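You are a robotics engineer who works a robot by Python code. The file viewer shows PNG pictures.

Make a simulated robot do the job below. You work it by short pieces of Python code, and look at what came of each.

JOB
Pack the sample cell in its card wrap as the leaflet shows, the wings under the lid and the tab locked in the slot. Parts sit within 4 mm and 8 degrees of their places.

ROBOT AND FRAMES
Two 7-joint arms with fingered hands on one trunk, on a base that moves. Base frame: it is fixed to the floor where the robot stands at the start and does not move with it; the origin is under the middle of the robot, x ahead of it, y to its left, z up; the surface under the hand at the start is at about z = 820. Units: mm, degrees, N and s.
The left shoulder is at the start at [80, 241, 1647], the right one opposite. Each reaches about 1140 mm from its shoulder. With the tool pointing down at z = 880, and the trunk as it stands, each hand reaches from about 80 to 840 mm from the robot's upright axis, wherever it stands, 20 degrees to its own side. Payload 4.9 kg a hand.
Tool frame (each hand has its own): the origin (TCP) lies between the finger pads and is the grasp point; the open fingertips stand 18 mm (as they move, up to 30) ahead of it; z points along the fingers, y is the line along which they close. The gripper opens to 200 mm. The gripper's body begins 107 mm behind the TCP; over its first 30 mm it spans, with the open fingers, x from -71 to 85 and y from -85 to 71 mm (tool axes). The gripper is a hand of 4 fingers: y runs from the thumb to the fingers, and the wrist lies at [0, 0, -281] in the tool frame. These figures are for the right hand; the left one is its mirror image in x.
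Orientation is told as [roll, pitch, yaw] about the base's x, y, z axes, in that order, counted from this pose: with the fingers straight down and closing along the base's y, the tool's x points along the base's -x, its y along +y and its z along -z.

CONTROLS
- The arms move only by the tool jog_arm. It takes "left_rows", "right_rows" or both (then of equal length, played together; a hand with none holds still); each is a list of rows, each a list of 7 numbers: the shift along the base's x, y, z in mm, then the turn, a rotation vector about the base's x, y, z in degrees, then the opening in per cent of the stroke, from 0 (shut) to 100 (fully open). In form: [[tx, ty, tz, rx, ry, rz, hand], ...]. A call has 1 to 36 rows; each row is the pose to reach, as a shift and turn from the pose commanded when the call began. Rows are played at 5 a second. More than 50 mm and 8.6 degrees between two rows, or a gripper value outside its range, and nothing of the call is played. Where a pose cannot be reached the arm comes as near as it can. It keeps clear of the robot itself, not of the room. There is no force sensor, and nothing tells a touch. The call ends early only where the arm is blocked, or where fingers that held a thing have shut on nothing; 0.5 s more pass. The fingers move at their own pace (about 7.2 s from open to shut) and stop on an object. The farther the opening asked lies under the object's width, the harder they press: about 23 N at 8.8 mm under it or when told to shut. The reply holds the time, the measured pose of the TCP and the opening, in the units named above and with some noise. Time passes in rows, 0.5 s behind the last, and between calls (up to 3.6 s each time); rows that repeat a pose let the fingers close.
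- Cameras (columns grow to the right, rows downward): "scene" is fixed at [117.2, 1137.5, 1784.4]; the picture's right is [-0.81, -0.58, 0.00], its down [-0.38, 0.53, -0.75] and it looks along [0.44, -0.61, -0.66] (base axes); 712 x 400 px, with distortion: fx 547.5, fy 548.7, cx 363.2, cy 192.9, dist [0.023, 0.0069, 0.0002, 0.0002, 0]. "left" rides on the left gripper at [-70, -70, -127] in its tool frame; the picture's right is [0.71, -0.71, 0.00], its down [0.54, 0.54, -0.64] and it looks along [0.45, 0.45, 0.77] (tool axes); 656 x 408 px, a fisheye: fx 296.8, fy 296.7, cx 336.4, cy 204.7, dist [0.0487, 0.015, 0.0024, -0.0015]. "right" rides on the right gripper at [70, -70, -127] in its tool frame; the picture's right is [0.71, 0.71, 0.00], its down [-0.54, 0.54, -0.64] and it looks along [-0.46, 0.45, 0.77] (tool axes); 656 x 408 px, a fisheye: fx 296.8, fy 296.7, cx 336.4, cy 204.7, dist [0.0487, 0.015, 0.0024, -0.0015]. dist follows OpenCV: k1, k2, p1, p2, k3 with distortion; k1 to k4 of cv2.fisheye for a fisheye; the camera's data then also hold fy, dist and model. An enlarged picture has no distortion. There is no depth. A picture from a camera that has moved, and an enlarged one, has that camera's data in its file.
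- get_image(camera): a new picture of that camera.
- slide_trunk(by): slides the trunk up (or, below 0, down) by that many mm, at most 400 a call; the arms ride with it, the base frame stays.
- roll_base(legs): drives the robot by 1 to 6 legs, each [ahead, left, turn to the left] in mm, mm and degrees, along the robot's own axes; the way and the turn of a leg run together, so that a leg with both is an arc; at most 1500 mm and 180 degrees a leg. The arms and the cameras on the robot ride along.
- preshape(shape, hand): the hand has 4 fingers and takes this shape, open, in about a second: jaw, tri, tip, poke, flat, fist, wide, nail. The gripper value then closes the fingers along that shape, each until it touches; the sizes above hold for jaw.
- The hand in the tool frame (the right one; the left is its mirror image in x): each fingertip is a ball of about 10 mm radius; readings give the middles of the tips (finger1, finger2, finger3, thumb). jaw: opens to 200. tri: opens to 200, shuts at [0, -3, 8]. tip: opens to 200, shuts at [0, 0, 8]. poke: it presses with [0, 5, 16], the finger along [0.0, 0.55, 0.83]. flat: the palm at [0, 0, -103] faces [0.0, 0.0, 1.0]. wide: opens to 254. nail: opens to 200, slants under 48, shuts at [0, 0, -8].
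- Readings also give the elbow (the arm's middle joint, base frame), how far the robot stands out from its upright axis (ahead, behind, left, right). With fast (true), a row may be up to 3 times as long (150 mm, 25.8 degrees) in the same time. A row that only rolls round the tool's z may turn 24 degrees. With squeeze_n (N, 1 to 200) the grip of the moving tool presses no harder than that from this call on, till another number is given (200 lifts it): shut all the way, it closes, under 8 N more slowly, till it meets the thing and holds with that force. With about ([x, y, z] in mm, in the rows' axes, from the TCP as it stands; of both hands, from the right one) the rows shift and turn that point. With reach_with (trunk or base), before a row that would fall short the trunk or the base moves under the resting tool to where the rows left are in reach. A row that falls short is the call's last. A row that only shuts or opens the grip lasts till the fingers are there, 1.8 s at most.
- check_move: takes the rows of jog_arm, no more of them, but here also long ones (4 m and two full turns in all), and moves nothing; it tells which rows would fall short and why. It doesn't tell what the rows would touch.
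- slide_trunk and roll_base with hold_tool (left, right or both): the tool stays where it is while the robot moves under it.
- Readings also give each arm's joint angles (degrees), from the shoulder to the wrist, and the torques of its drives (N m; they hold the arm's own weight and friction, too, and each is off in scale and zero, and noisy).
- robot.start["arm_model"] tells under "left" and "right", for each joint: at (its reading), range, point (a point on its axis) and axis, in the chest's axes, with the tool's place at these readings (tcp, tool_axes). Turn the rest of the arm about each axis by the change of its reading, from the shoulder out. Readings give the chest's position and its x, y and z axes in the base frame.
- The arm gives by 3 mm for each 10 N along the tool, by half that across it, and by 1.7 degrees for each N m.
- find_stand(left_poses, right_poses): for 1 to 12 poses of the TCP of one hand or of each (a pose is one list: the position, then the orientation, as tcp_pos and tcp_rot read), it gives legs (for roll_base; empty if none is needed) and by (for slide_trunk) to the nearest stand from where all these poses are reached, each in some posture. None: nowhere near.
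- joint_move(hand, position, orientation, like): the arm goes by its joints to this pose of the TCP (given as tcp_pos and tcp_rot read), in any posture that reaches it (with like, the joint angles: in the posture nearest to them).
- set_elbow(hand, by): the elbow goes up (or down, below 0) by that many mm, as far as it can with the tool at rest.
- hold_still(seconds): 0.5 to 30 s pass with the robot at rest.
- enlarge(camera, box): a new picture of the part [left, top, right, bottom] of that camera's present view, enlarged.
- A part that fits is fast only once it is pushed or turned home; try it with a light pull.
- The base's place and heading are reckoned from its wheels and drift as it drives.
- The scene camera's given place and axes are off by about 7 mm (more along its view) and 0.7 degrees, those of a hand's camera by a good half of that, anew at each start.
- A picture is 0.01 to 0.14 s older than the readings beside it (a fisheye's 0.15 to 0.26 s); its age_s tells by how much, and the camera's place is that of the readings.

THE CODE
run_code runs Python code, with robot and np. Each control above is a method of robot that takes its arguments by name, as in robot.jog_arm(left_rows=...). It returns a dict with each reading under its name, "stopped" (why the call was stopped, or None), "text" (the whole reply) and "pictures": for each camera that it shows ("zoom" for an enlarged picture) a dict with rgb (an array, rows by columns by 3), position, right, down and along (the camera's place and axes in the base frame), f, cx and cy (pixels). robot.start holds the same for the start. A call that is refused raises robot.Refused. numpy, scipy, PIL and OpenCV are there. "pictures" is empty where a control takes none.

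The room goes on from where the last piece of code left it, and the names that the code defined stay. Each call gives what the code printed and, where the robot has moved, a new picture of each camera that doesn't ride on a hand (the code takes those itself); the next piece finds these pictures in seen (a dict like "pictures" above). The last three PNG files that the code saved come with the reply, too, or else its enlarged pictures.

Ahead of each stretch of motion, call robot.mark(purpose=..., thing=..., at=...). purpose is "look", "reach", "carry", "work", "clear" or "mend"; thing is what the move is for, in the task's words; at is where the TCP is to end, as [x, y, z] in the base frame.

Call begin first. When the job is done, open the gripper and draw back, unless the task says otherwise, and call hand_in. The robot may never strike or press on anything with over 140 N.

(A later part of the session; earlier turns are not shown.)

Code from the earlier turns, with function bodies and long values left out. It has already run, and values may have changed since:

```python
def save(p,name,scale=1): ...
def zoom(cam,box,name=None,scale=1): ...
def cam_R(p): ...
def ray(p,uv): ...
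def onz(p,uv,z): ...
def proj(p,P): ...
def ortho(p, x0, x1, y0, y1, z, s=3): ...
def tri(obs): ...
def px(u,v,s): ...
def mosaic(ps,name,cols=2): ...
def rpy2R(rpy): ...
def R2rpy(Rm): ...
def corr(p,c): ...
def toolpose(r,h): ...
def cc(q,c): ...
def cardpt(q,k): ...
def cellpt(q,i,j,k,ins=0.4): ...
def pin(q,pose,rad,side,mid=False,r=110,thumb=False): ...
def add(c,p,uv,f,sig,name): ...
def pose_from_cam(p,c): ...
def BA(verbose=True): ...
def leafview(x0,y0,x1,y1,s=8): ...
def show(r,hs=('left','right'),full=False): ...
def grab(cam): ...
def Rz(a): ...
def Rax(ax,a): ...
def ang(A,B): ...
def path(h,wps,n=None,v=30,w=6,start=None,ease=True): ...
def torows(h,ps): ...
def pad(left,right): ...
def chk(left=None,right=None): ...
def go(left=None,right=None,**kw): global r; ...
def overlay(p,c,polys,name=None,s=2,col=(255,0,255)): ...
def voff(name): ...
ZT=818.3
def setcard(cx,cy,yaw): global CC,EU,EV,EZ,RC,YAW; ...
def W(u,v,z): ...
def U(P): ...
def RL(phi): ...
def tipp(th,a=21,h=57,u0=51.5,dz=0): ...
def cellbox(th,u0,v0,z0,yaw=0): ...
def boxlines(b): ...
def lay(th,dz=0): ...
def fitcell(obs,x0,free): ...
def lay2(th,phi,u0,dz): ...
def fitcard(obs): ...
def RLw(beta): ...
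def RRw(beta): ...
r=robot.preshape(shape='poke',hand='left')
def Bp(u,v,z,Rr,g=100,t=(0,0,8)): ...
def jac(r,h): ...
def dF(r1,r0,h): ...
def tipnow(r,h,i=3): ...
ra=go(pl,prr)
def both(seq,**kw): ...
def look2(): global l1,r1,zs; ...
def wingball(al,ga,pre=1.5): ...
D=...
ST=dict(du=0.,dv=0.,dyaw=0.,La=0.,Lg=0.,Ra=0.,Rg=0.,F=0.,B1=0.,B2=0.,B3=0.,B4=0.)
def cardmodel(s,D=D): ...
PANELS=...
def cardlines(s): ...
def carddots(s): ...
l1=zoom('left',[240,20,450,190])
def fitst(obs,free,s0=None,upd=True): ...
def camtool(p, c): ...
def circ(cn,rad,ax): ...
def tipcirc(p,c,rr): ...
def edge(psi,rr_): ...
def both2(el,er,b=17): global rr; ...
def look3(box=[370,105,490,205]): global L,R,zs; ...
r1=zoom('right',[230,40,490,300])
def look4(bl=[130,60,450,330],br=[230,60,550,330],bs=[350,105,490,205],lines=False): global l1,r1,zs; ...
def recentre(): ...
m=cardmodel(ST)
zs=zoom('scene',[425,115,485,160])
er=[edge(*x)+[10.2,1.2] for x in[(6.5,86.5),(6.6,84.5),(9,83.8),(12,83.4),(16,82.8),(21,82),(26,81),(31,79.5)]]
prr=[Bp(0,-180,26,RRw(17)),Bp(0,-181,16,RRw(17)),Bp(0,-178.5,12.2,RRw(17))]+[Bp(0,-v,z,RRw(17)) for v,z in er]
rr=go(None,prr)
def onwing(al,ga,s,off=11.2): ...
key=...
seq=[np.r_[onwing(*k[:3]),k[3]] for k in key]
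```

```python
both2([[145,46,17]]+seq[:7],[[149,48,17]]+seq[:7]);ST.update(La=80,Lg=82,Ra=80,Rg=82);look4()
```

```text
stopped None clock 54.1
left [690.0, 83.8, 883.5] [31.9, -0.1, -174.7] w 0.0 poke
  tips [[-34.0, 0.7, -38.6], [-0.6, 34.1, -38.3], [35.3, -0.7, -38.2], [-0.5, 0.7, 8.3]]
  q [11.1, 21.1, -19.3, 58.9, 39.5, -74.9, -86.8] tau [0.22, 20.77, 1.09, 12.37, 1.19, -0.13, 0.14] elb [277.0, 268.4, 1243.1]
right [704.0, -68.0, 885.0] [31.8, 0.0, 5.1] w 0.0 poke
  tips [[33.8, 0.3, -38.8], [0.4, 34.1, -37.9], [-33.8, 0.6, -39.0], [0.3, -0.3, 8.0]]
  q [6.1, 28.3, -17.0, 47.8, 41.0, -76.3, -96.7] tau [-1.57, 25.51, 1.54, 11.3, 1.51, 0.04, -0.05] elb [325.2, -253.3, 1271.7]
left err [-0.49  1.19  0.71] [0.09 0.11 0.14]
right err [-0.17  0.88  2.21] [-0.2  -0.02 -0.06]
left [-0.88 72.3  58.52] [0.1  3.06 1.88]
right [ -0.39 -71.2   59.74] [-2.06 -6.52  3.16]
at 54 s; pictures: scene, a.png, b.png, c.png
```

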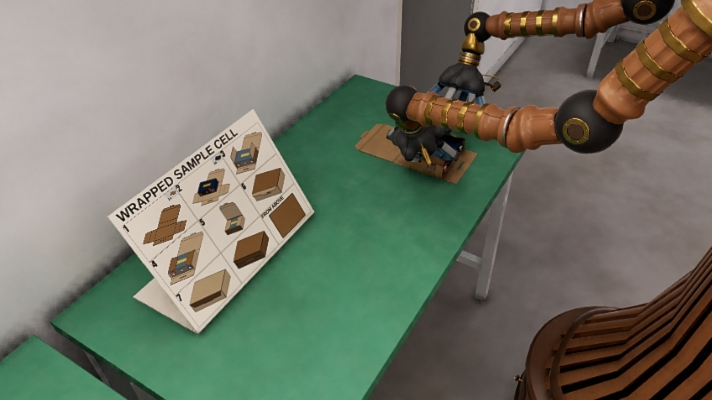

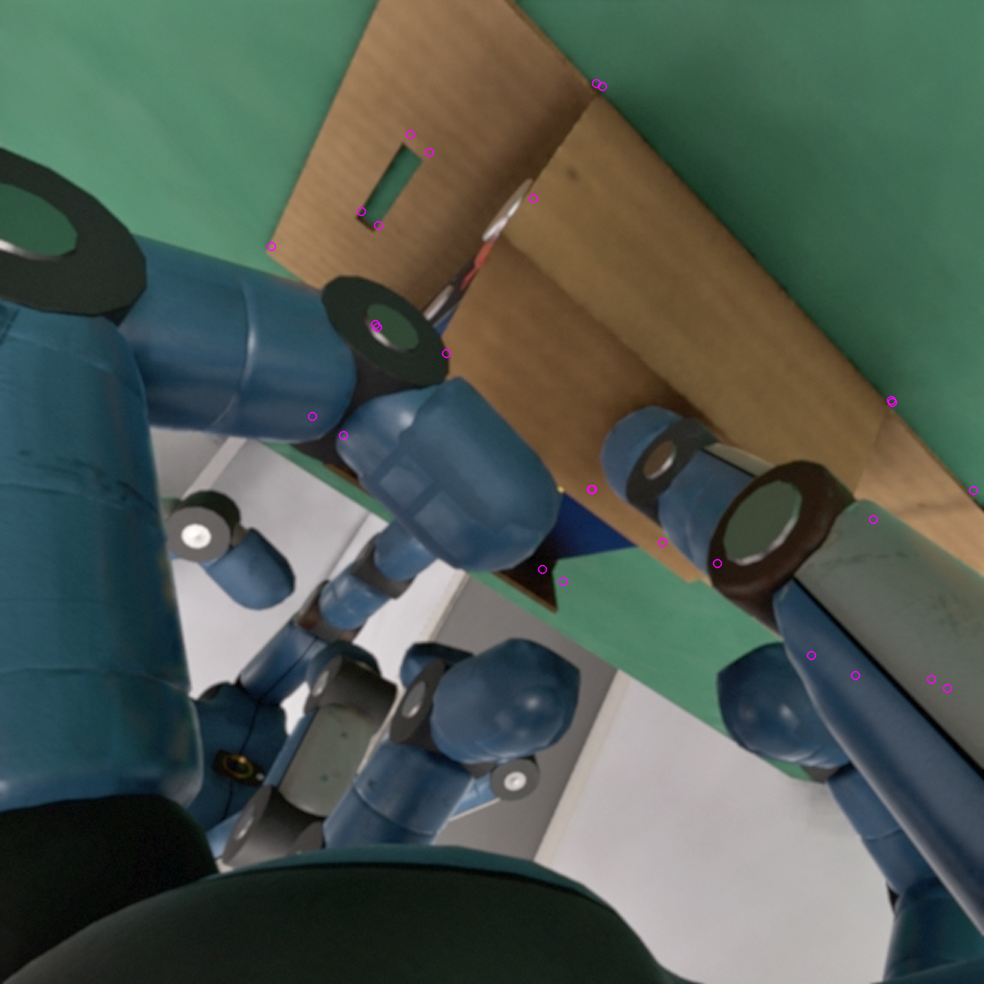

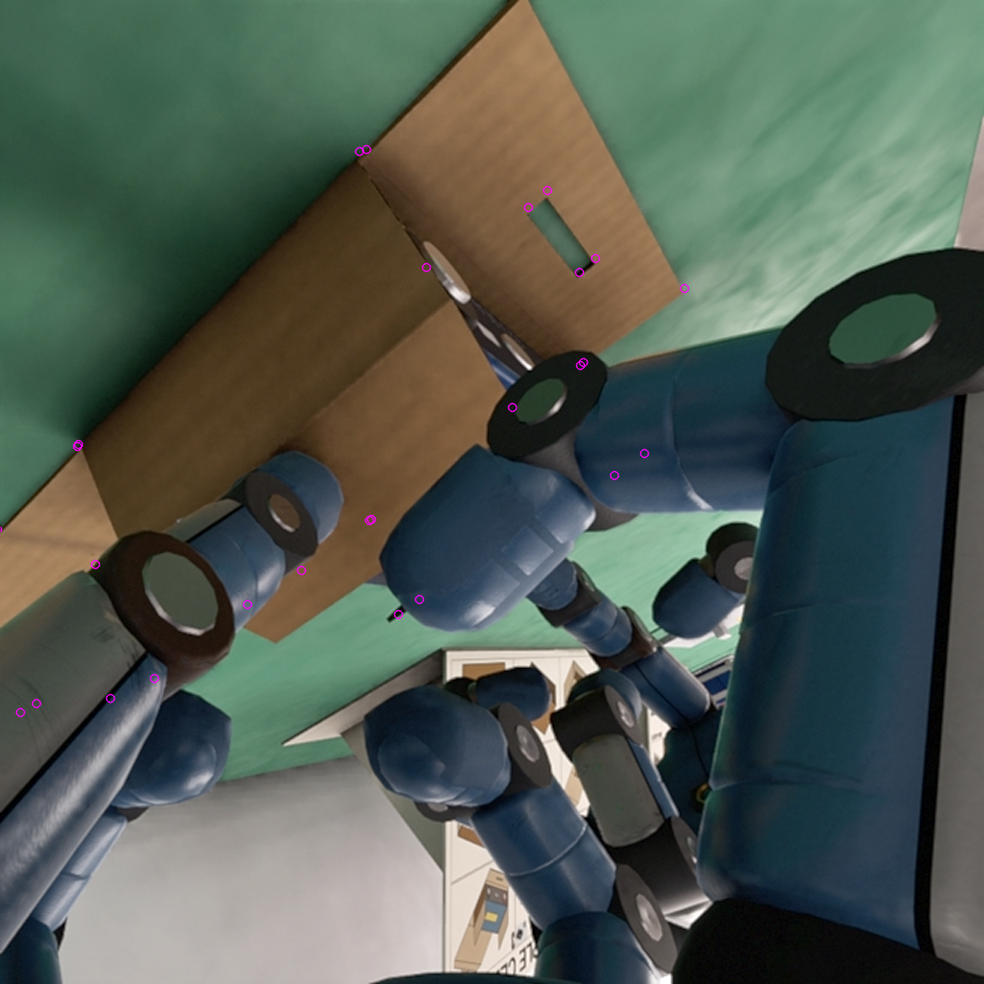

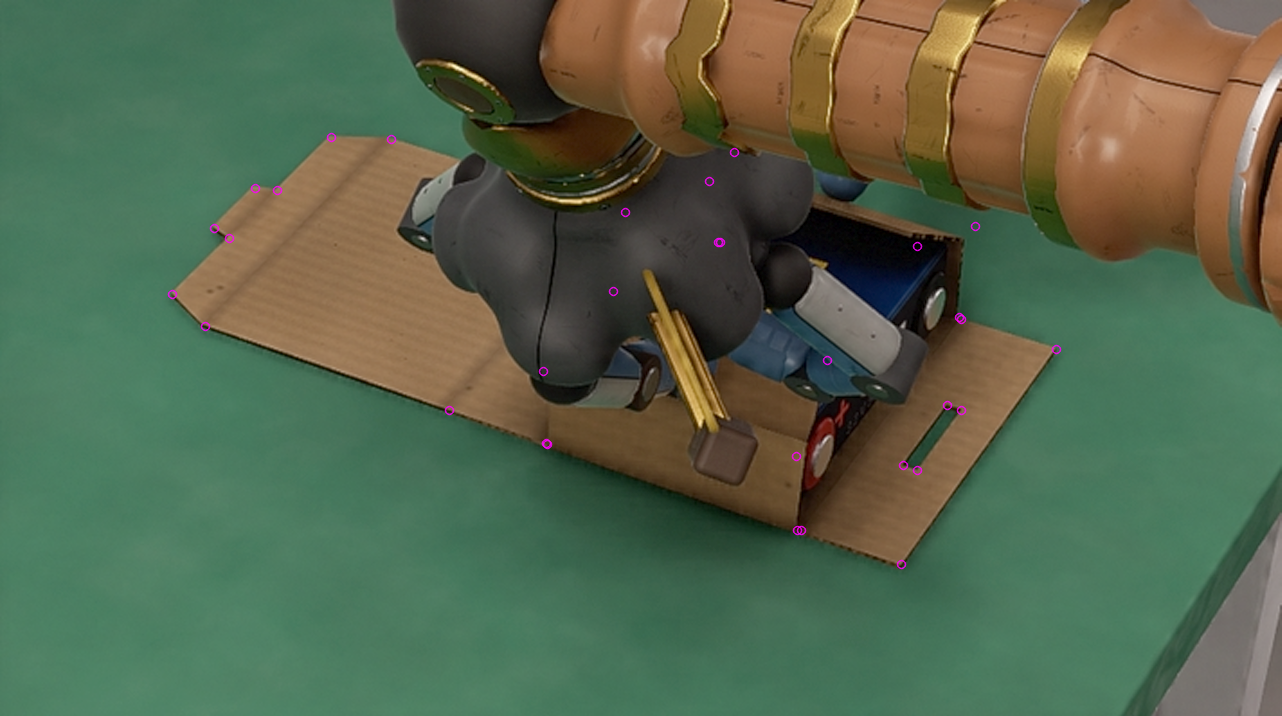

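```python
s2=[[67,58,34],[62,57,36],[58,54.5,37],[56,51.5,37]]
both2(s2,s2);ST.update(La=95,Lg=87,Ra=95,Rg=87);look4()
```

```text
stopped None clock 55.6
left [692.2, 67.1, 877.4] [36.8, 0.1, -174.8] w 0.0 poke
  tips [[-34.0, 0.7, -38.6], [-0.6, 34.1, -38.3], [35.3, -0.7, -38.2], [0.0, 2.7, 7.0]]
  q [10.0, 22.0, -17.9, 54.6, 45.0, -72.3, -90.8] tau [-0.19, 21.71, 1.44, 10.81, 0.97, 0.08, 0.13] elb [282.6, 264.0, 1246.3]
right [701.6, -50.3, 877.3] [36.9, 0.0, 5.3] w 0.0 poke
  tips [[33.8, 0.3, -38.8], [0.4, 34.1, -37.9], [-33.8, 0.6, -39.0], [0.2, 2.0, 6.9]]
  q [4.7, 30.0, -15.0, 41.5, 46.5, -74.2, -101.7] tau [1.51, 26.14, 1.37, 11.37, 0.59, -0.39, 0.06] elb [337.8, -253.7, 1279.8]
left err [ 0.34 -0.33  1.21] [ 0.21 -0.08  0.04]
right err [-1.2   3.41  1.11] [-0.1  -0.01  0.14]
left [ 0.32 54.1  55.11] [-0.98  3.52  3.51]
right [ -1.1  -51.57  54.68] [-0.16 -1.77  1.17]
at 56 s; pictures: scene, a.png, b.png, c.png
```

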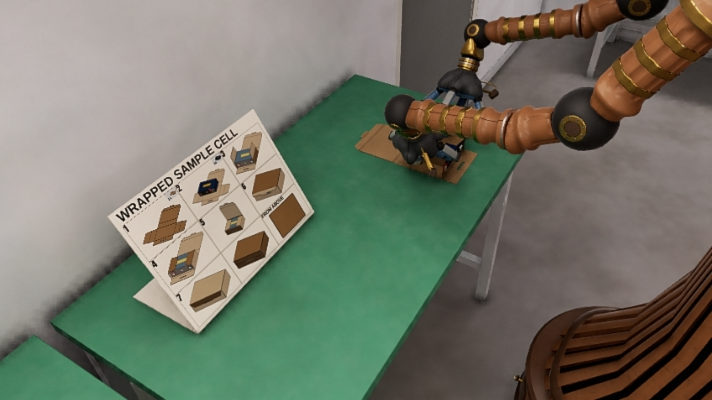

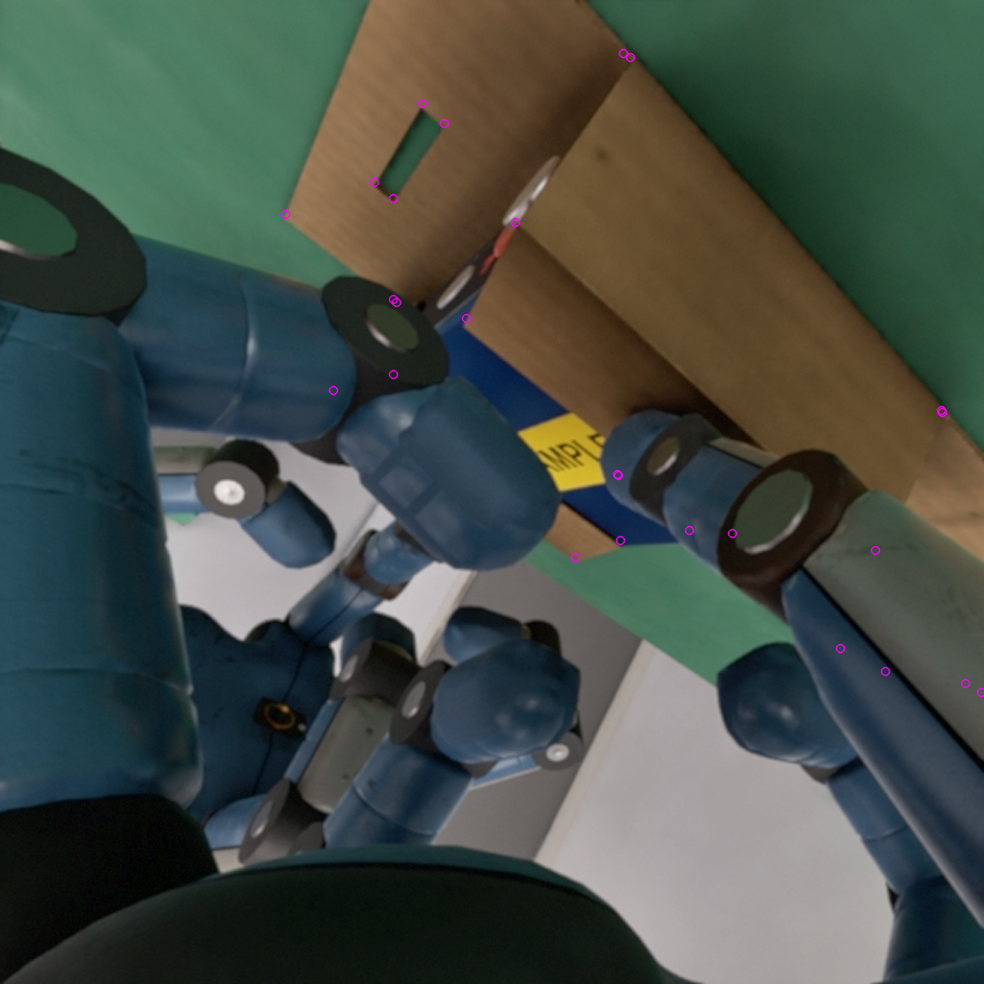

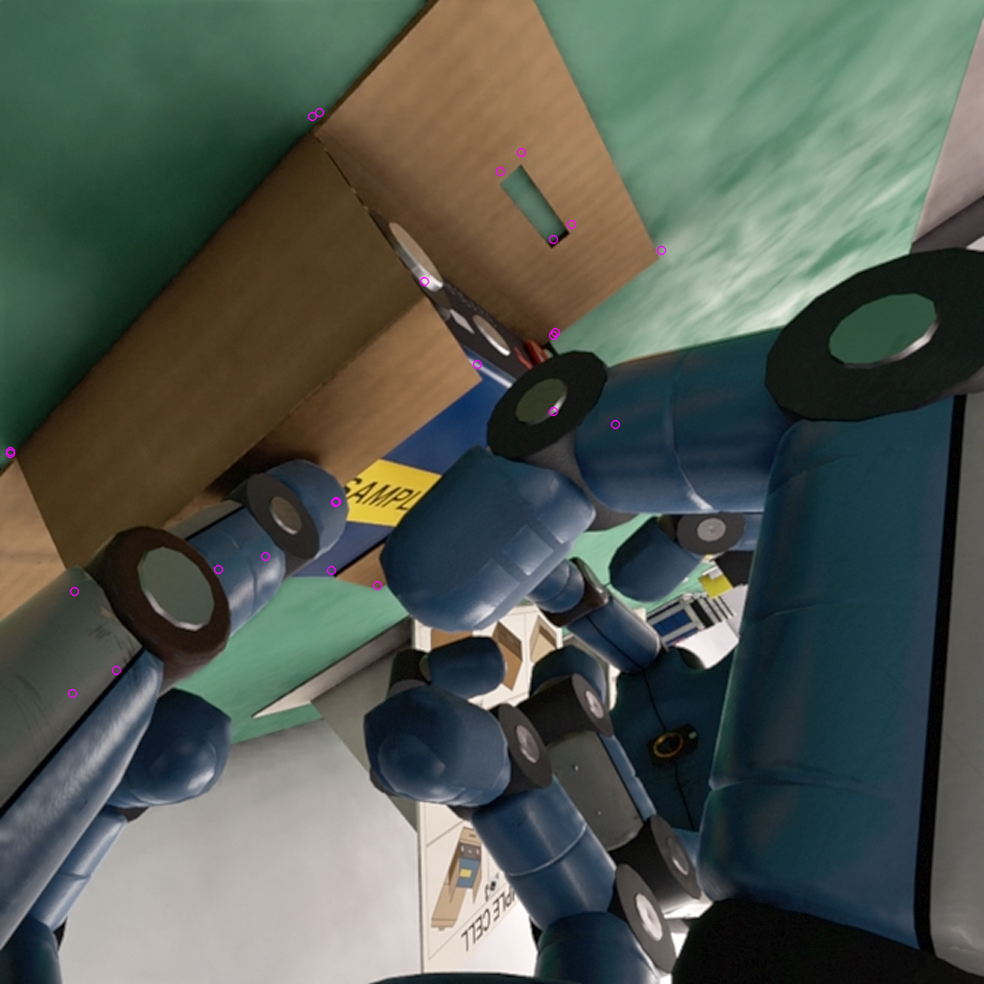

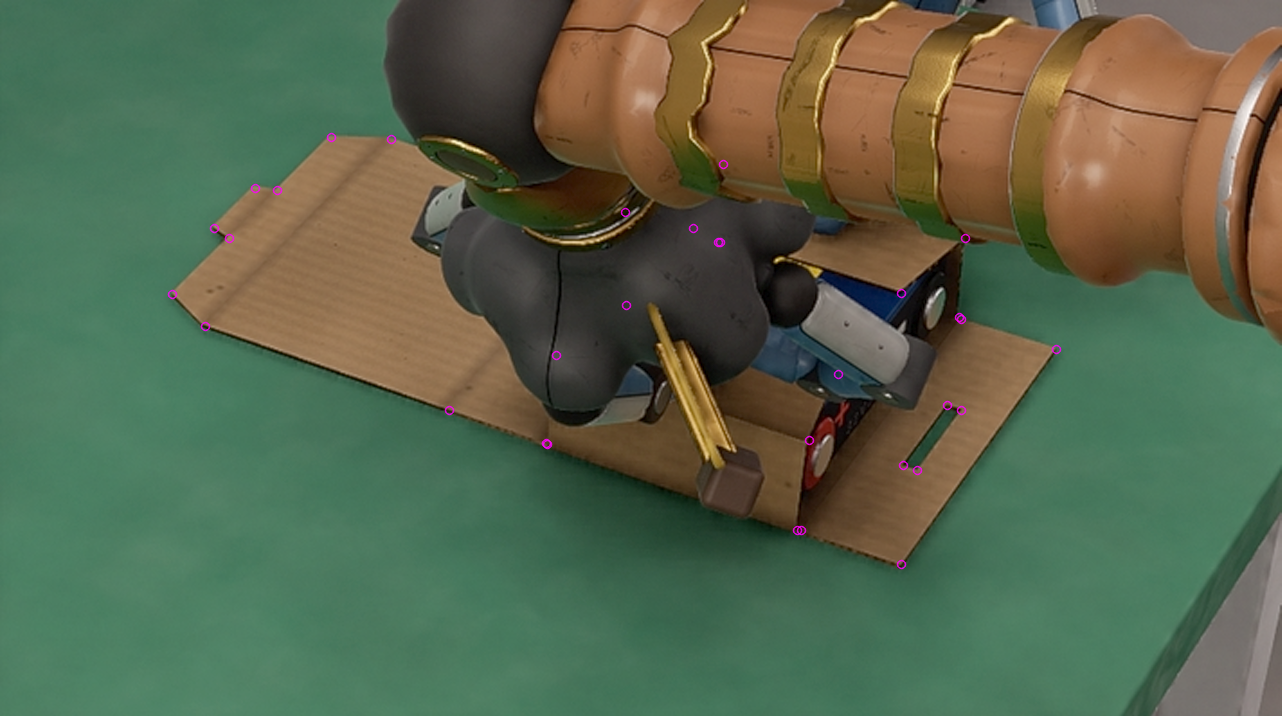

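```python
pl=[Bp(0,56,49.5,RLw(37))]*5;prr=[Bp(0,-56,49.5,RRw(37))]*5
go(pl,prr)
robot.mark(purpose='clear',thing='wings of the card wrap',at=Bp(0,125,115,RLw(20))[0].tolist())
pl=path('left',[Bp(0,64,66,RLw(35)),Bp(0,95,88,RLw(27)),Bp(0,125,112,RLw(20))],n=8)
prr=path('right',[Bp(0,-64,66,RRw(35)),Bp(0,-95,88,RRw(27)),Bp(0,-125,112,RRw(20))],n=8)
go(pl,prr);ST.update(La=65,Lg=55,Ra=65,Rg=55);look4(bl=[130,0,450,330],br=[230,0,550,330])
```

```text
stopped None clock 57.1
left [691.3, 67.6, 876.6] [36.9, 0.1, -174.7] w 0.0 poke
  tips [[-34.0, 0.7, -38.6], [-0.6, 34.1, -38.3], [35.3, -0.7, -38.2], [0.0, 2.7, 7.0]]
  q [10.0, 22.1, -17.9, 54.3, 45.2, -72.1, -91.0] tau [0.0, 19.9, 0.87, 9.95, 0.23, -0.06, -0.03] elb [285.7, 266.3, 1247.1]
right [701.9, -50.2, 877.5] [37.1, -0.1, 5.4] w 0.0 poke
  tips [[33.8, 0.3, -38.8], [0.4, 34.1, -37.9], [-33.8, 0.6, -39.0], [0.0, 1.6, 7.2]]
  q [4.6, 30.3, -14.9, 40.8, 46.7, -74.0, -101.9] tau [2.0, 25.14, 1.11, 9.22, -0.23, 0.31, -0.14] elb [342.7, -251.7, 1281.1]
left err [-0.56  0.17  2.41] [ 0.11 -0.09  0.14]
right err [-0.9   3.51  3.31] [ 0.11 -0.09  0.24]
stopped None clock 59.2
left [683.7, 134.7, 939.1] [20.0, -0.1, -174.7] w 0.0 poke
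  tips [[-34.0, 0.7, -38.6], [-0.6, 34.1, -38.3], [35.3, -0.7, -38.2], [0.7, -0.1, 8.2]]
  q [14.3, 18.9, -21.5, 73.7, 26.4, -87.2, -78.6] tau [0.2, 21.86, 2.19, 13.72, 0.81, -0.09, 0.05] elb [260.9, 273.1, 1236.0]
right [707.9, -116.7, 937.8] [20.2, 0.1, 5.3] w 0.0 poke
  tips [[33.8, 0.3, -38.8], [0.4, 34.1, -37.9], [-33.8, 0.6, -39.0], [-0.3, 0.4, 8.3]]
  q [11.4, 25.3, -22.6, 64.6, 29.6, -86.9, -87.3] tau [1.28, 26.46, 1.84, 12.92, 0.39, -0.15, -0.17] elb [303.0, -270.1, 1260.7]
left err [-2.14  0.62  1.28] [-0.01  0.1   0.14]
right err [-0.92  3.66 -0.02] [0.19 0.12 0.14]
at 59 s; pictures: scene, a.png, b.png, c.png
```

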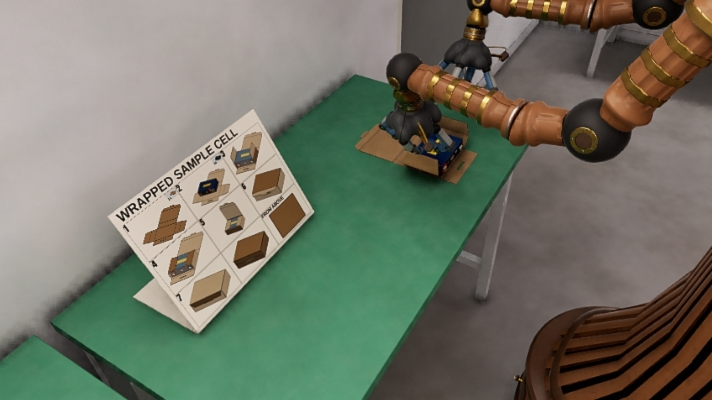

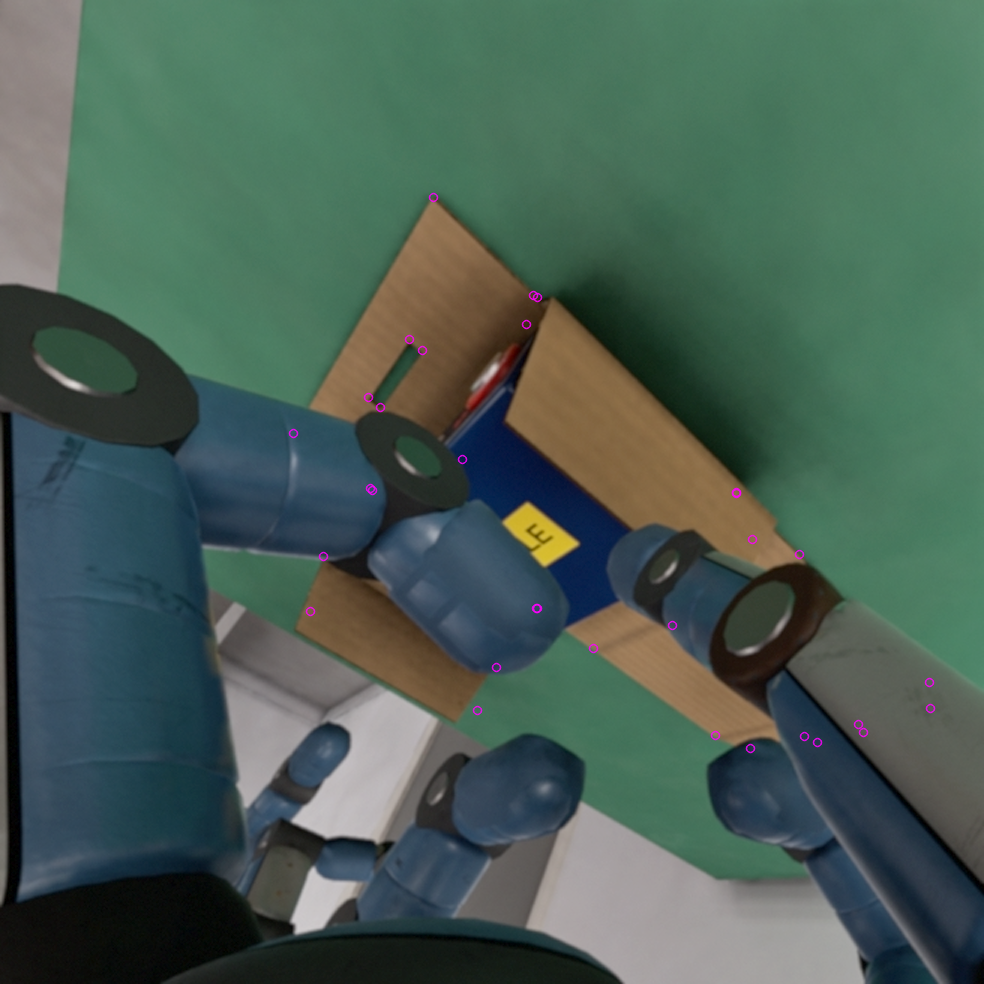

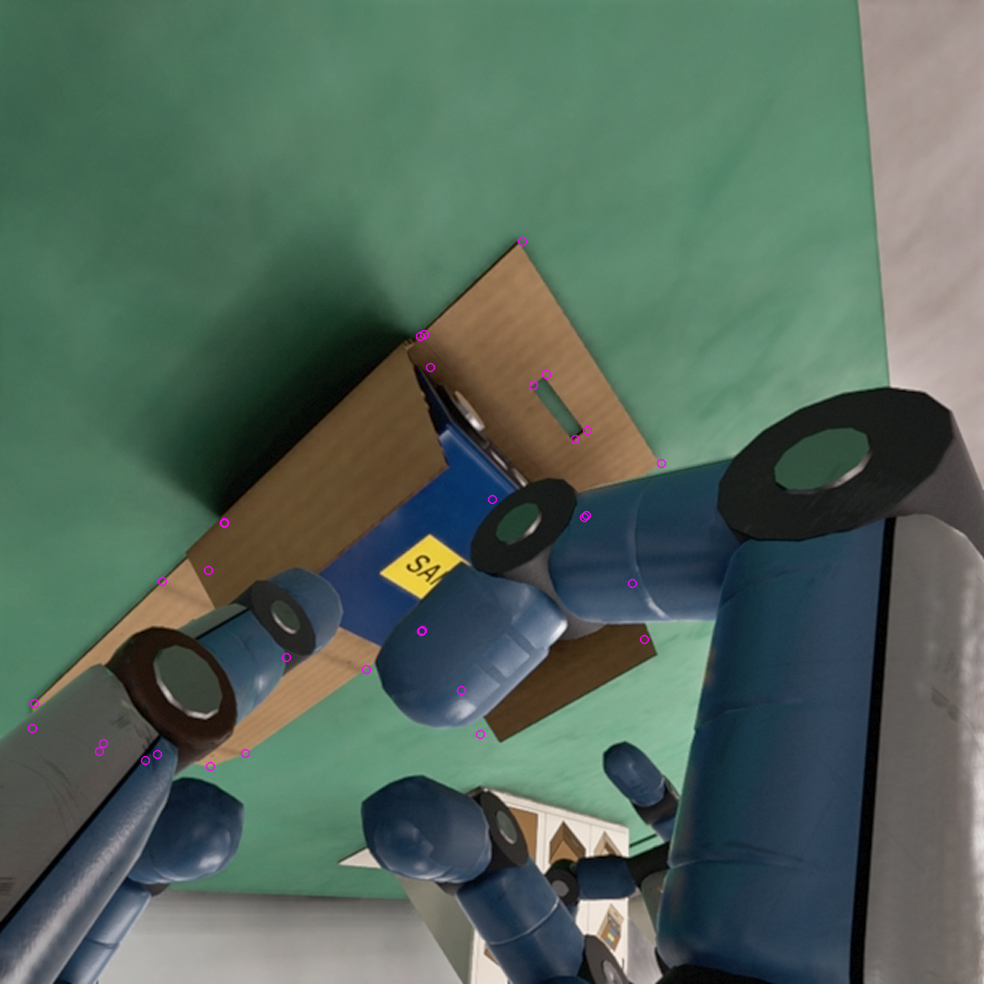

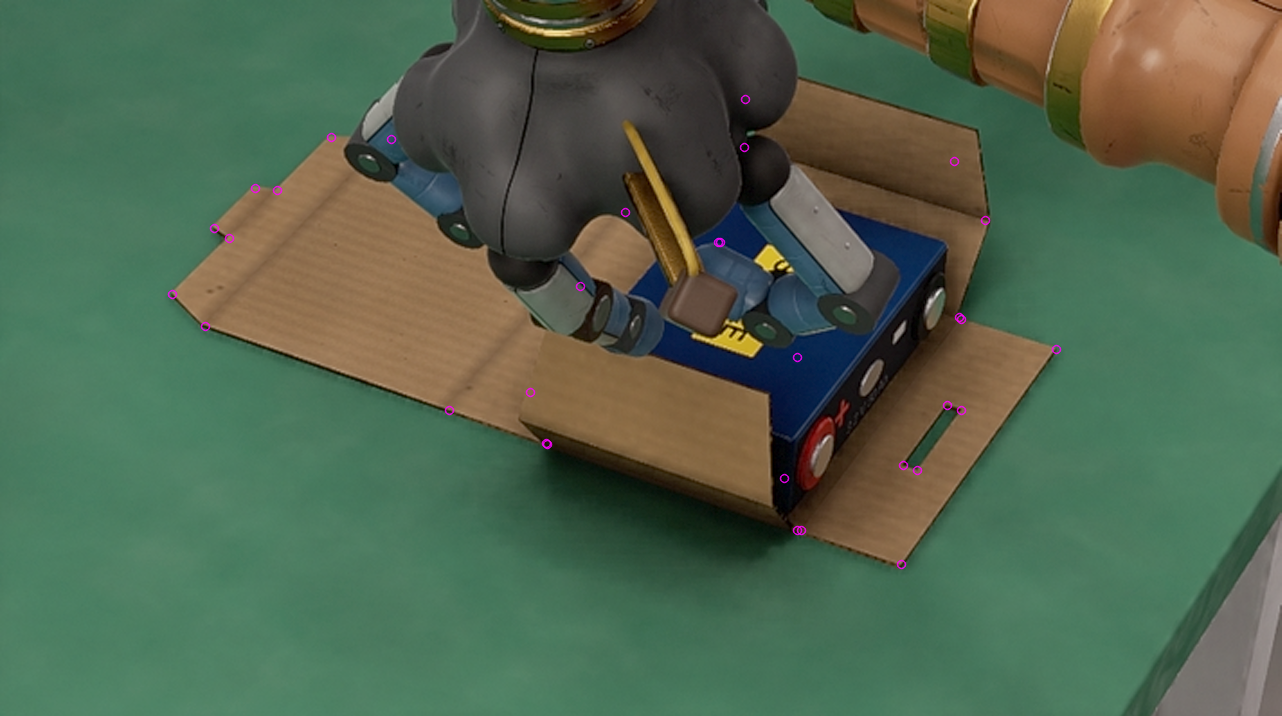

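```python
fitst([(zs,'S',1.8,{'lipL':(172,294),'lipR':(331,137),'fL':(901,564),'fR':(1056,348),'Lc_f':(775,508),'Lc_b':(518,421),'Lw_f':(771,394),'Rw_f':(978,130),'Rc_f':(989,219)}),
(r1,'R',1.5,{'Rw_f':(446,465),'Rc_f':(408,349),'Rc_b':(187,556),'fR':(520,243),'Lw_b':(500,742),'Lw_f':(657,654)}),
(l1,'L',1.5,{'fL':(434,201),'Lc_f':(552,297),'Lw_f':(506,423),'Lc_b':(777,525),'Rw_f':(296,630),'Rw_b':(457,723)})],['du','dv','dyaw','La','Lg','Ra','Rg'])
m=cardmodel(ST);print([U(m[k]) for k in('Lw_f','Lc_f','Rw_f','Rc_f')])
```

```text
{'du': 0.24, 'dv': -0.06, 'dyaw': 0.12, 'La': 48.93, 'Lg': 51.65, 'Ra': 51.87, 'Rg': 46.06} res [-0.1  0.5 -0.2  0.4  0.2  0.2  0.   0.3 -0.8 -0.8  0.1 -0.7 -0.1 -0.1 -0.1 -0.   0.7  0.2  0.8  0.5 -0.4 -0.9  0.1 -0.1 -0.2  0.4 -0.2  0.2  0.  -0.2  0.1  0.4  0.2
  0.5 -0.  -0.3  0.  -1.7 -0.   0.7 -0.4  0.2] voff [ 0.3  0.1  0.1 -1.2 -0.2 -1.1 -0.8 -0.2 -0.4]
[array([-45.36,  97.61,  76.1 ]), array([-53.58, 105.86,  31.86]), array([-44.95, -98.33,  77.79]), array([ -53.14, -104.56,   33.22])]
at 59 s; pictures: none, as the robot has not moved
```

```python
recentre()
def finger_chain(shape,i,rad=110):
    b=np.array([57,-120.])
    if shape=='poke':
        return [b,np.array([33,-50.5]),np.array([13,-11.7]),np.array([0,8.])] if i==3 else [b,np.array([91.5,-55]),np.array([55.5,-30]),np.array([34,-38.5])]
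    if rad>110:
        f=(rad-110)/28;t=np.array([rad,8-17*f**1.6]);a=np.radians(33*f);d=t-23.7*np.array([np.sin(a),np.cos(a)])
    else: t=np.array([rad,8.]);d=np.array([rad,-15.7])
    v=d-b;Ln=min(np.linalg.norm(v),117.2);a=np.arctan2(v[0],v[1])+np.arccos((73.6**2+Ln**2-43.7**2)/(2*73.6*Ln))
    return [b,b+73.6*np.array([np.sin(a),np.cos(a)]),d,t]
def hand_spheres(h,shape,rad=110):
    sg=1 if h=='right' else -1;S=[];N=[]
    for i,dv in enumerate([(sg,0),(0,1),(-sg,0),(0,-1)]):
        c=finger_chain(shape,i,rad)
        for j,(r0,r1_,n) in enumerate([(13,13,8),(13,11.5,6),(11.5,10,4)]):
            for t in np.linspace(0,1,n):
                p=c[j]+t*(c[j+1]-c[j]);S.append([dv[0]*p[0],dv[1]*p[0],p[1],r0+(r1_-r0)*t]);N.append('%s.%d'%(['f1','f2','f3','th'][i],j))
        S.append([dv[0]*48,dv[1]*48,-140,27]);N.append('body')
    for a in(45,135,225,315): S.append([45*np.cos(np.radians(a)),45*np.sin(np.radians(a)),-131,27]);N.append('body')
    S+=[[0,0,-145,42],[0,0,-190,40],[0,0,-235,42],[0,0,-281,55],[sg*72,-72,-130,18]];N+=['body','wrist','wrist','wrist','cam']
    return np.array(S,float),np.array(N)
def place(S,pose): return np.c_[S[:,:3]@pose[1].T+pose[0],S[:,3]]
def d_poly(X,poly):
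    poly=np.array(poly);n=np.cross(poly[1]-poly[0],poly[2]-poly[1]);n/=np.linalg.norm(n);ins=np.ones(len(X),bool);de=np.full(len(X),1e9)
    for a,b in zip(poly,np.roll(poly,-1,0)):
        e=b-a;ins&=(np.cross(e,X-a)@n)>=0;t=np.clip((X-a)@e/(e@e),0,1);de=np.minimum(de,np.linalg.norm(X-a-t[:,None]*e,axis=1))
    return np.where(ins,np.abs((X-poly[0])@n),de)-.8
PN=['Lwall','Lwing','Rwall','Rwing','front','slot','back','lid','lip','tab']
def clear(h,shape,pose,s,rad=110,thr=8,other=None,skip=()):
    S,N=hand_spheres(h,shape,rad);X=place(S,pose);m=cardmodel(s);out=[]
    ds={n:d_poly(X[:,:3],[m[k] for k in p])-X[:,3] for n,p in zip(PN,PANELS) if n!='slot'}
    ds['table']=X[:,2]-X[:,3]-ZT
    ds['cell']=np.linalg.norm(np.maximum(np.abs(U(X[:,:3])-[2.3,0,20.7])-[48.7,74,19.1],0),axis=1)-X[:,3]
    if other is not None:
        S2,N2=hand_spheres(other[0],other[1],other[3]);X2=place(S2,other[2]);dd=np.linalg.norm(X[:,None,:3]-X2[None,:,:3],axis=2)-X[:,3:4]-X2[:,3];ds['other_'+N2[dd.min(0).argmin()]]=dd.min(1)
    for n,d in ds.items():
        for part in np.unique(N):
            v=d[N==part].min()
            if v<thr+(10 if n[:5]=='other' else 0) and part not in skip: out.append('%s-%s %.0f'%(part,n,v))
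    return out
from scipy.optimize import minimize
class Flap:
    def __init__(s,th,sets,mu=1.0):
        s.th=np.radians(th).astype(float);s.p=np.radians(sets).astype(float);s.k=np.array([100,100,100,26.]);s.L=np.array([D['bk'],D['lid'],D['lip'],D['tab']]);s.mu=mu;s.c=None;s.b=None
    def pts(s,th):
        a=np.cumsum(th);return np.vstack([[D['bb'],.8],[D['bb'],.8]+np.cumsum(s.L[:,None]*np.c_[np.cos(a),np.sin(a)],0)])
    def near(s,P,b):
        e=np.diff(P,axis=0);t=np.clip(((b-P[:-1])*e).sum(1)/s.L**2,0,1);q=P[:-1]+t[:,None]*e;d=np.linalg.norm(q-b,axis=1);i=d.argmin();return i,t[i],q[i],d[i]
    def step(s,b):
        y=np.radians(34)
        def E(th):
            P=s.pts(th);x=th-1.25*s.p;dp=np.sign(x)*np.maximum(np.abs(x)-y,0)/1.25;p=s.p+dp
            e=(s.k*(.5*(th-p)**2+.125*p**2+y*np.abs(dp))).sum()+10*(np.minimum(P[:,1]-.8,0)**2).sum()+10*max(th[0]-np.radians(94),0)**2*1600
            e+=5*min(s.near(P,b)[3]-10.8,0)**2
            if s.c:
                i,t,q,n,Nn=s.c;sl=(P[i]+t*(P[i+1]-P[i])-q-(b-s.b))@[-n[1],n[0]];e+=s.mu*Nn*np.sqrt(sl*sl+.02**2)
            return e
        s.th=minimize(E,s.th,method='L-BFGS-B',bounds=[(t-.06,t+.06) for t in s.th],options=dict(ftol=1e-13)).x
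        x=s.th-1.25*s.p;s.p=s.p+np.sign(x)*np.maximum(np.abs(x)-y,0)/1.25
        i,t,q,d=s.near(s.pts(s.th),b);N0=s.c[4] if s.c else 0;s.c=(i,t,q,(q-b)/d,.6*N0+.4*10*max(10.8-d,0)) if d<11 else None;s.b=b
    def run(s,way):
        out=[]
        for a,b in zip(way,way[1:]):
            a=np.array(a,float);b=np.array(b,float)
            for t in np.linspace(0,1,int(np.linalg.norm(b-a)/.7)+2)[1:]: s.step(a+t*(b-a))
            out.append(np.degrees(s.th));print(b,np.degrees(s.th).round(),np.degrees(s.p).round(),s.c and (s.c[0],round(s.c[1]*s.L[s.c[0]]),round(s.c[4],1)))
        return out
way=[(160,12),(160,50),(157,95),(140,125),(110,143),(70,150),(20,143),(-15,118),(-35,85),(-40,60)]
fl=Flap([0,0,0,0],[0,0,0,0]);fl.th=np.radians([9,6,0,0.]);sim=fl.run(way)
vs=[-66,-66,-66,-66,-62,-48,-32,-20,-15];bs=[25,35,40,40,40,35,28,22,20]
for (u,z),v,b,th in zip(way[1:],vs,bs,sim): print(u,z,clear('right','poke',Bp(u,v,z,RRw(b)),dict(ST,B1=th[0],B2=th[1],B3=th[2],B4=th[3]),skip=['th.2']))
print(clear('left','poke',Bp(162,85,11,RLw(17)),ST,thr=15),clear('right','poke',Bp(162,-66,12,RRw(20)),dict(ST,B1=13,B2=8),thr=15))
print(robot.find_stand(left_poses=[np.r_[Bp(162,85,11,RLw(17))[0],R2rpy(RLw(17))].tolist()],right_poses=[np.r_[Bp(162,-66,11,RRw(20))[0],R2rpy(RRw(20))].tolist()])['text'])
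print(r['chest position'])
```

```text
[160.  50.] [22. 13. -0. -0.] [0. 0. 0. 0.] (np.int64(1), 72, np.float64(0.3))
[157.  95.] [33. 21. -0. -0.] [0. 0. 0. 0.] (np.int64(1), 96, np.float64(0.4))
[140. 125.] [43. 23. -0. -0.] [7. 0. 0. 0.] (np.int64(1), 108, np.float64(0.4))
[110. 143.] [55. 25. -0. -0.] [17.  0.  0.  0.] (np.int64(1), 110, np.float64(0.4))
[ 70. 150.] [69. 27. -0. -0.] [28.  0.  0.  0.] (np.int64(1), 108, np.float64(0.4))
[ 20. 143.] [88. 29. -0. -0.] [43.  0.  0.  0.] (np.int64(1), 105, np.float64(0.5))
[-15. 118.] [91. 48. -0. -0.] [46. 11.  0.  0.] (np.int64(1), 100, np.float64(0.6))
[-35.  85.] [93. 68. -0. -0.] [47. 27.  0.  0.] (np.int64(1), 95, np.float64(0.7))
[-40.  60.] [94. 83. -0. -0.] [48. 39.  0.  0.] (np.int64(1), 92, np.float64(0.8))
160 50 ['f3.2-lid 3', 'th.1-lid -5', 'f3.1-lip 8', 'f3.2-lip 1']
157 95 ['th.1-lid -1', 'th.1-lip 3']
140 125 ['th.1-lid 1', 'th.1-lip 1']
110 143 ['th.1-lid 2', 'th.1-lip 2']
70 150 ['th.1-lid 1', 'th.1-lip 1']
20 143 ['th.1-lid 2', 'th.1-lip 2']
-15 118 ['th.1-lid 7']
-35 85 []
-40 60 []
['f1.0-Lwing 10', 'f1.1-Lwing 10', 'th.2-lid 2', 'th.1-table 15', 'th.2-table 1'] ['f1.0-Rwing 13', 'f1.1-Rwing 13', 'f3.1-lid 3', 'f3.2-lid -8', 'th.1-lid -2', 'th.2-lid -2', 'f3.1-lip -2', 'f3.2-lip -8', 'th.1-table 15', 'th.2-table 2']
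legs: [[150.0, 75.0, 0.0]]
by: -300.0
[6.9, 0.4, 1646.0]
at 59 s; pictures: scene
```

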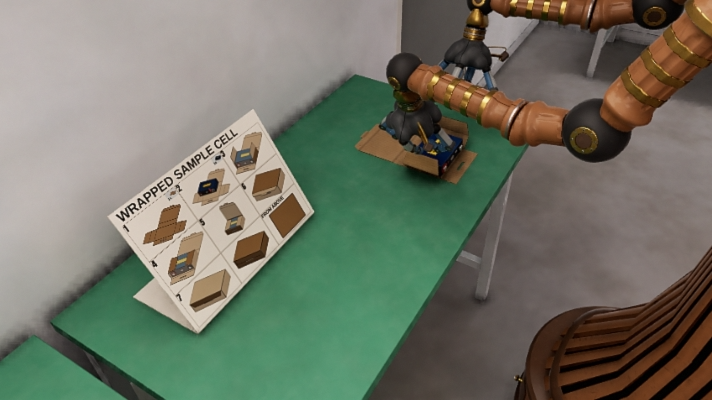

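```python
robot.mark(purpose='reach',thing='lid of the card wrap',at=Bp(162,90,12,RLw(17))[0].tolist())
pl=path('left',[Bp(90,118,100,RLw(18)),Bp(155,100,55,RLw(17)),Bp(162,91,15,RLw(17))],n=12)
prr=path('right',[Bp(90,-120,100,RRw(27)),Bp(155,-108,55,RRw(33)),Bp(162,-98,15,RRw(35))],n=12)
for a,b in zip(pl,prr): print(clear('left','poke',a,ST,other=('right','poke',b,110)),clear('right','poke',b,ST))
chk(pl,prr)
```

```text
[] []
[] []
[] []
[] []
[] []
[] []
[] []
[] []
[] []
[] []
[] []
['th.2-table 5'] ['th.2-table 5']
12 left hand would fall short: row 8, 9, 10, 11, 12 (row 8: the arm is stretched; short by 21.0 mm and 0.0 degrees; the last pose is in reach with the trunk moved by -150.0 mm; with reach_with the robot looks for a place from which the rows are in reach)
right hand would fall short: row 6, 7, 8, 9, 10, 11, 12 (row 6: the arm is stretched; short by 19.0 mm and 1.0 degrees; the last pose is in reach with the trunk moved by -250.0 mm; with reach_with the robot looks for a place from which the rows are in reach)
left fingertips at the last pose, as now bent (base frame): [[815.0, 123.0, 878.0], [851.0, 93.0, 887.0], [883.0, 129.0, 877.0], [850.0, 112.0, 833.0]]
right fingertips at the last pose, as now bent (base frame): [[836.0, -103.0, 872.0], [867.0, -71.0, 891.0], [904.0, -96.0, 872.0], [867.0, -73.0, 834.0]]
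at 59 s; pictures: scene
```

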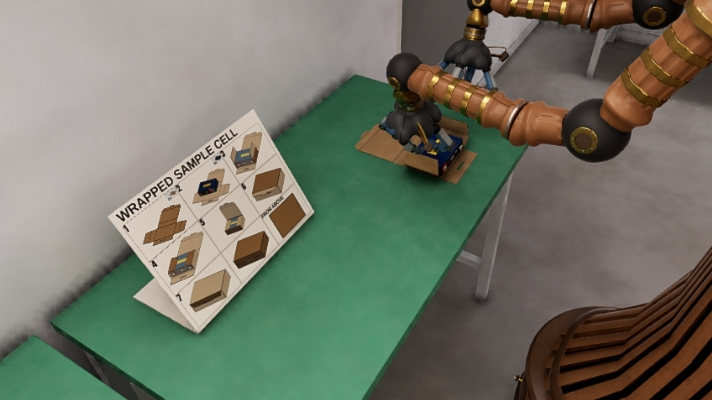

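```python
ra2=go(pl,prr,reach_with='trunk');print(ra2['text'][-700:])
for h in('left','right'): print(h,tipnow(ra2,h))
chk([Bp(162,90,11,RLw(17)),Bp(162,76,11,RLw(17))],[Bp(162,-98,12,RRw(35)),Bp(162,-66,12,RRw(35))])
look4(bl=[130,0,450,330],br=[230,0,550,330],bs=[330,95,490,205])
```

```text
stopped None clock 68.3
left [850.4, 115.1, 841.1] [17.1, -0.2, -174.6] w 0.0 poke
  tips [[-34.0, 0.7, -38.6], [-0.6, 34.1, -38.3], [35.3, -0.7, -38.2], [0.7, -0.1, 8.2]]
  q [6.3, 45.6, -21.6, 52.5, 31.7, -90.6, -72.9] tau [1.42, 34.51, 3.46, 13.38, 0.57, -0.06, 0.07] elb [426.0, 264.5, 1111.0]
right [872.3, -77.3, 837.9] [34.9, -0.1, 5.4] w 0.0 poke
  tips [[33.8, 0.3, -38.8], [0.4, 34.1, -37.9], [-33.8, 0.6, -39.0], [-0.3, 0.4, 8.3]]
  q [1.5, 61.3, -13.2, 14.3, 47.4, -79.7, -101.6] tau [0.88, 39.52, 1.55, 12.16, 0.75, -0.3, -0.2] elb [489.7, -240.3, 1221.0]
left err [0.1  0.42 0.15] [-0.12  0.19  0.12]
right err [ 3.97  3.12 -1.95] [-0.09 -0.11  0.12]
ght_shape: poke
right_fingertips: [[33.8, 0.3, -38.8], [0.4, 34.1, -37.9], [-33.8, 0.6, -39.0], [-0.3, 0.4, 8.3]]
right_joint angles: [1.5, 61.3, -13.2, 14.3, 47.4, -79.7, -101.6]
right_joint torques: [0.88, 39.52, 1.55, 12.16, 0.75, -0.3, -0.2]
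right_elbow: [489.7, -240.3, 1221.0]
left joints allow a turn about the tool's z of: [100.0, -260.0]
right joints allow a turn about the tool's z of: [270.0, -70.0]
moved under the tool (ahead, left, up): [0.0, 0.0, -250.0]
trunk travel left (down, up): [-414.0, 426.0]
robot x, y, heading: [1.0, 2.2, 0.1]
stands out: [984.0, 300.0, 337.0, 321.0]
chest position: [9.3, -0.5, 1397.4]
chest axes: [[1.0, 0.0, -0.0061], [0.0, 1.0, 0.0], [0.0061, 0.0, 1.0]]
left [162.82  91.44  14.93]
right [166.54 -94.77  13.02]
2 every row is in reach
left fingertips at the last pose, as now bent (base frame): [[816.0, 108.0, 874.0], [853.0, 79.0, 883.0], [885.0, 114.0, 873.0], [851.0, 98.0, 829.0]]
right fingertips at the last pose, as now bent (base frame): [[833.0, -71.0, 869.0], [864.0, -39.0, 888.0], [901.0, -64.0, 869.0], [864.0, -41.0, 831.0]]
at 68 s; pictures: scene, a.png, b.png, c.png
```

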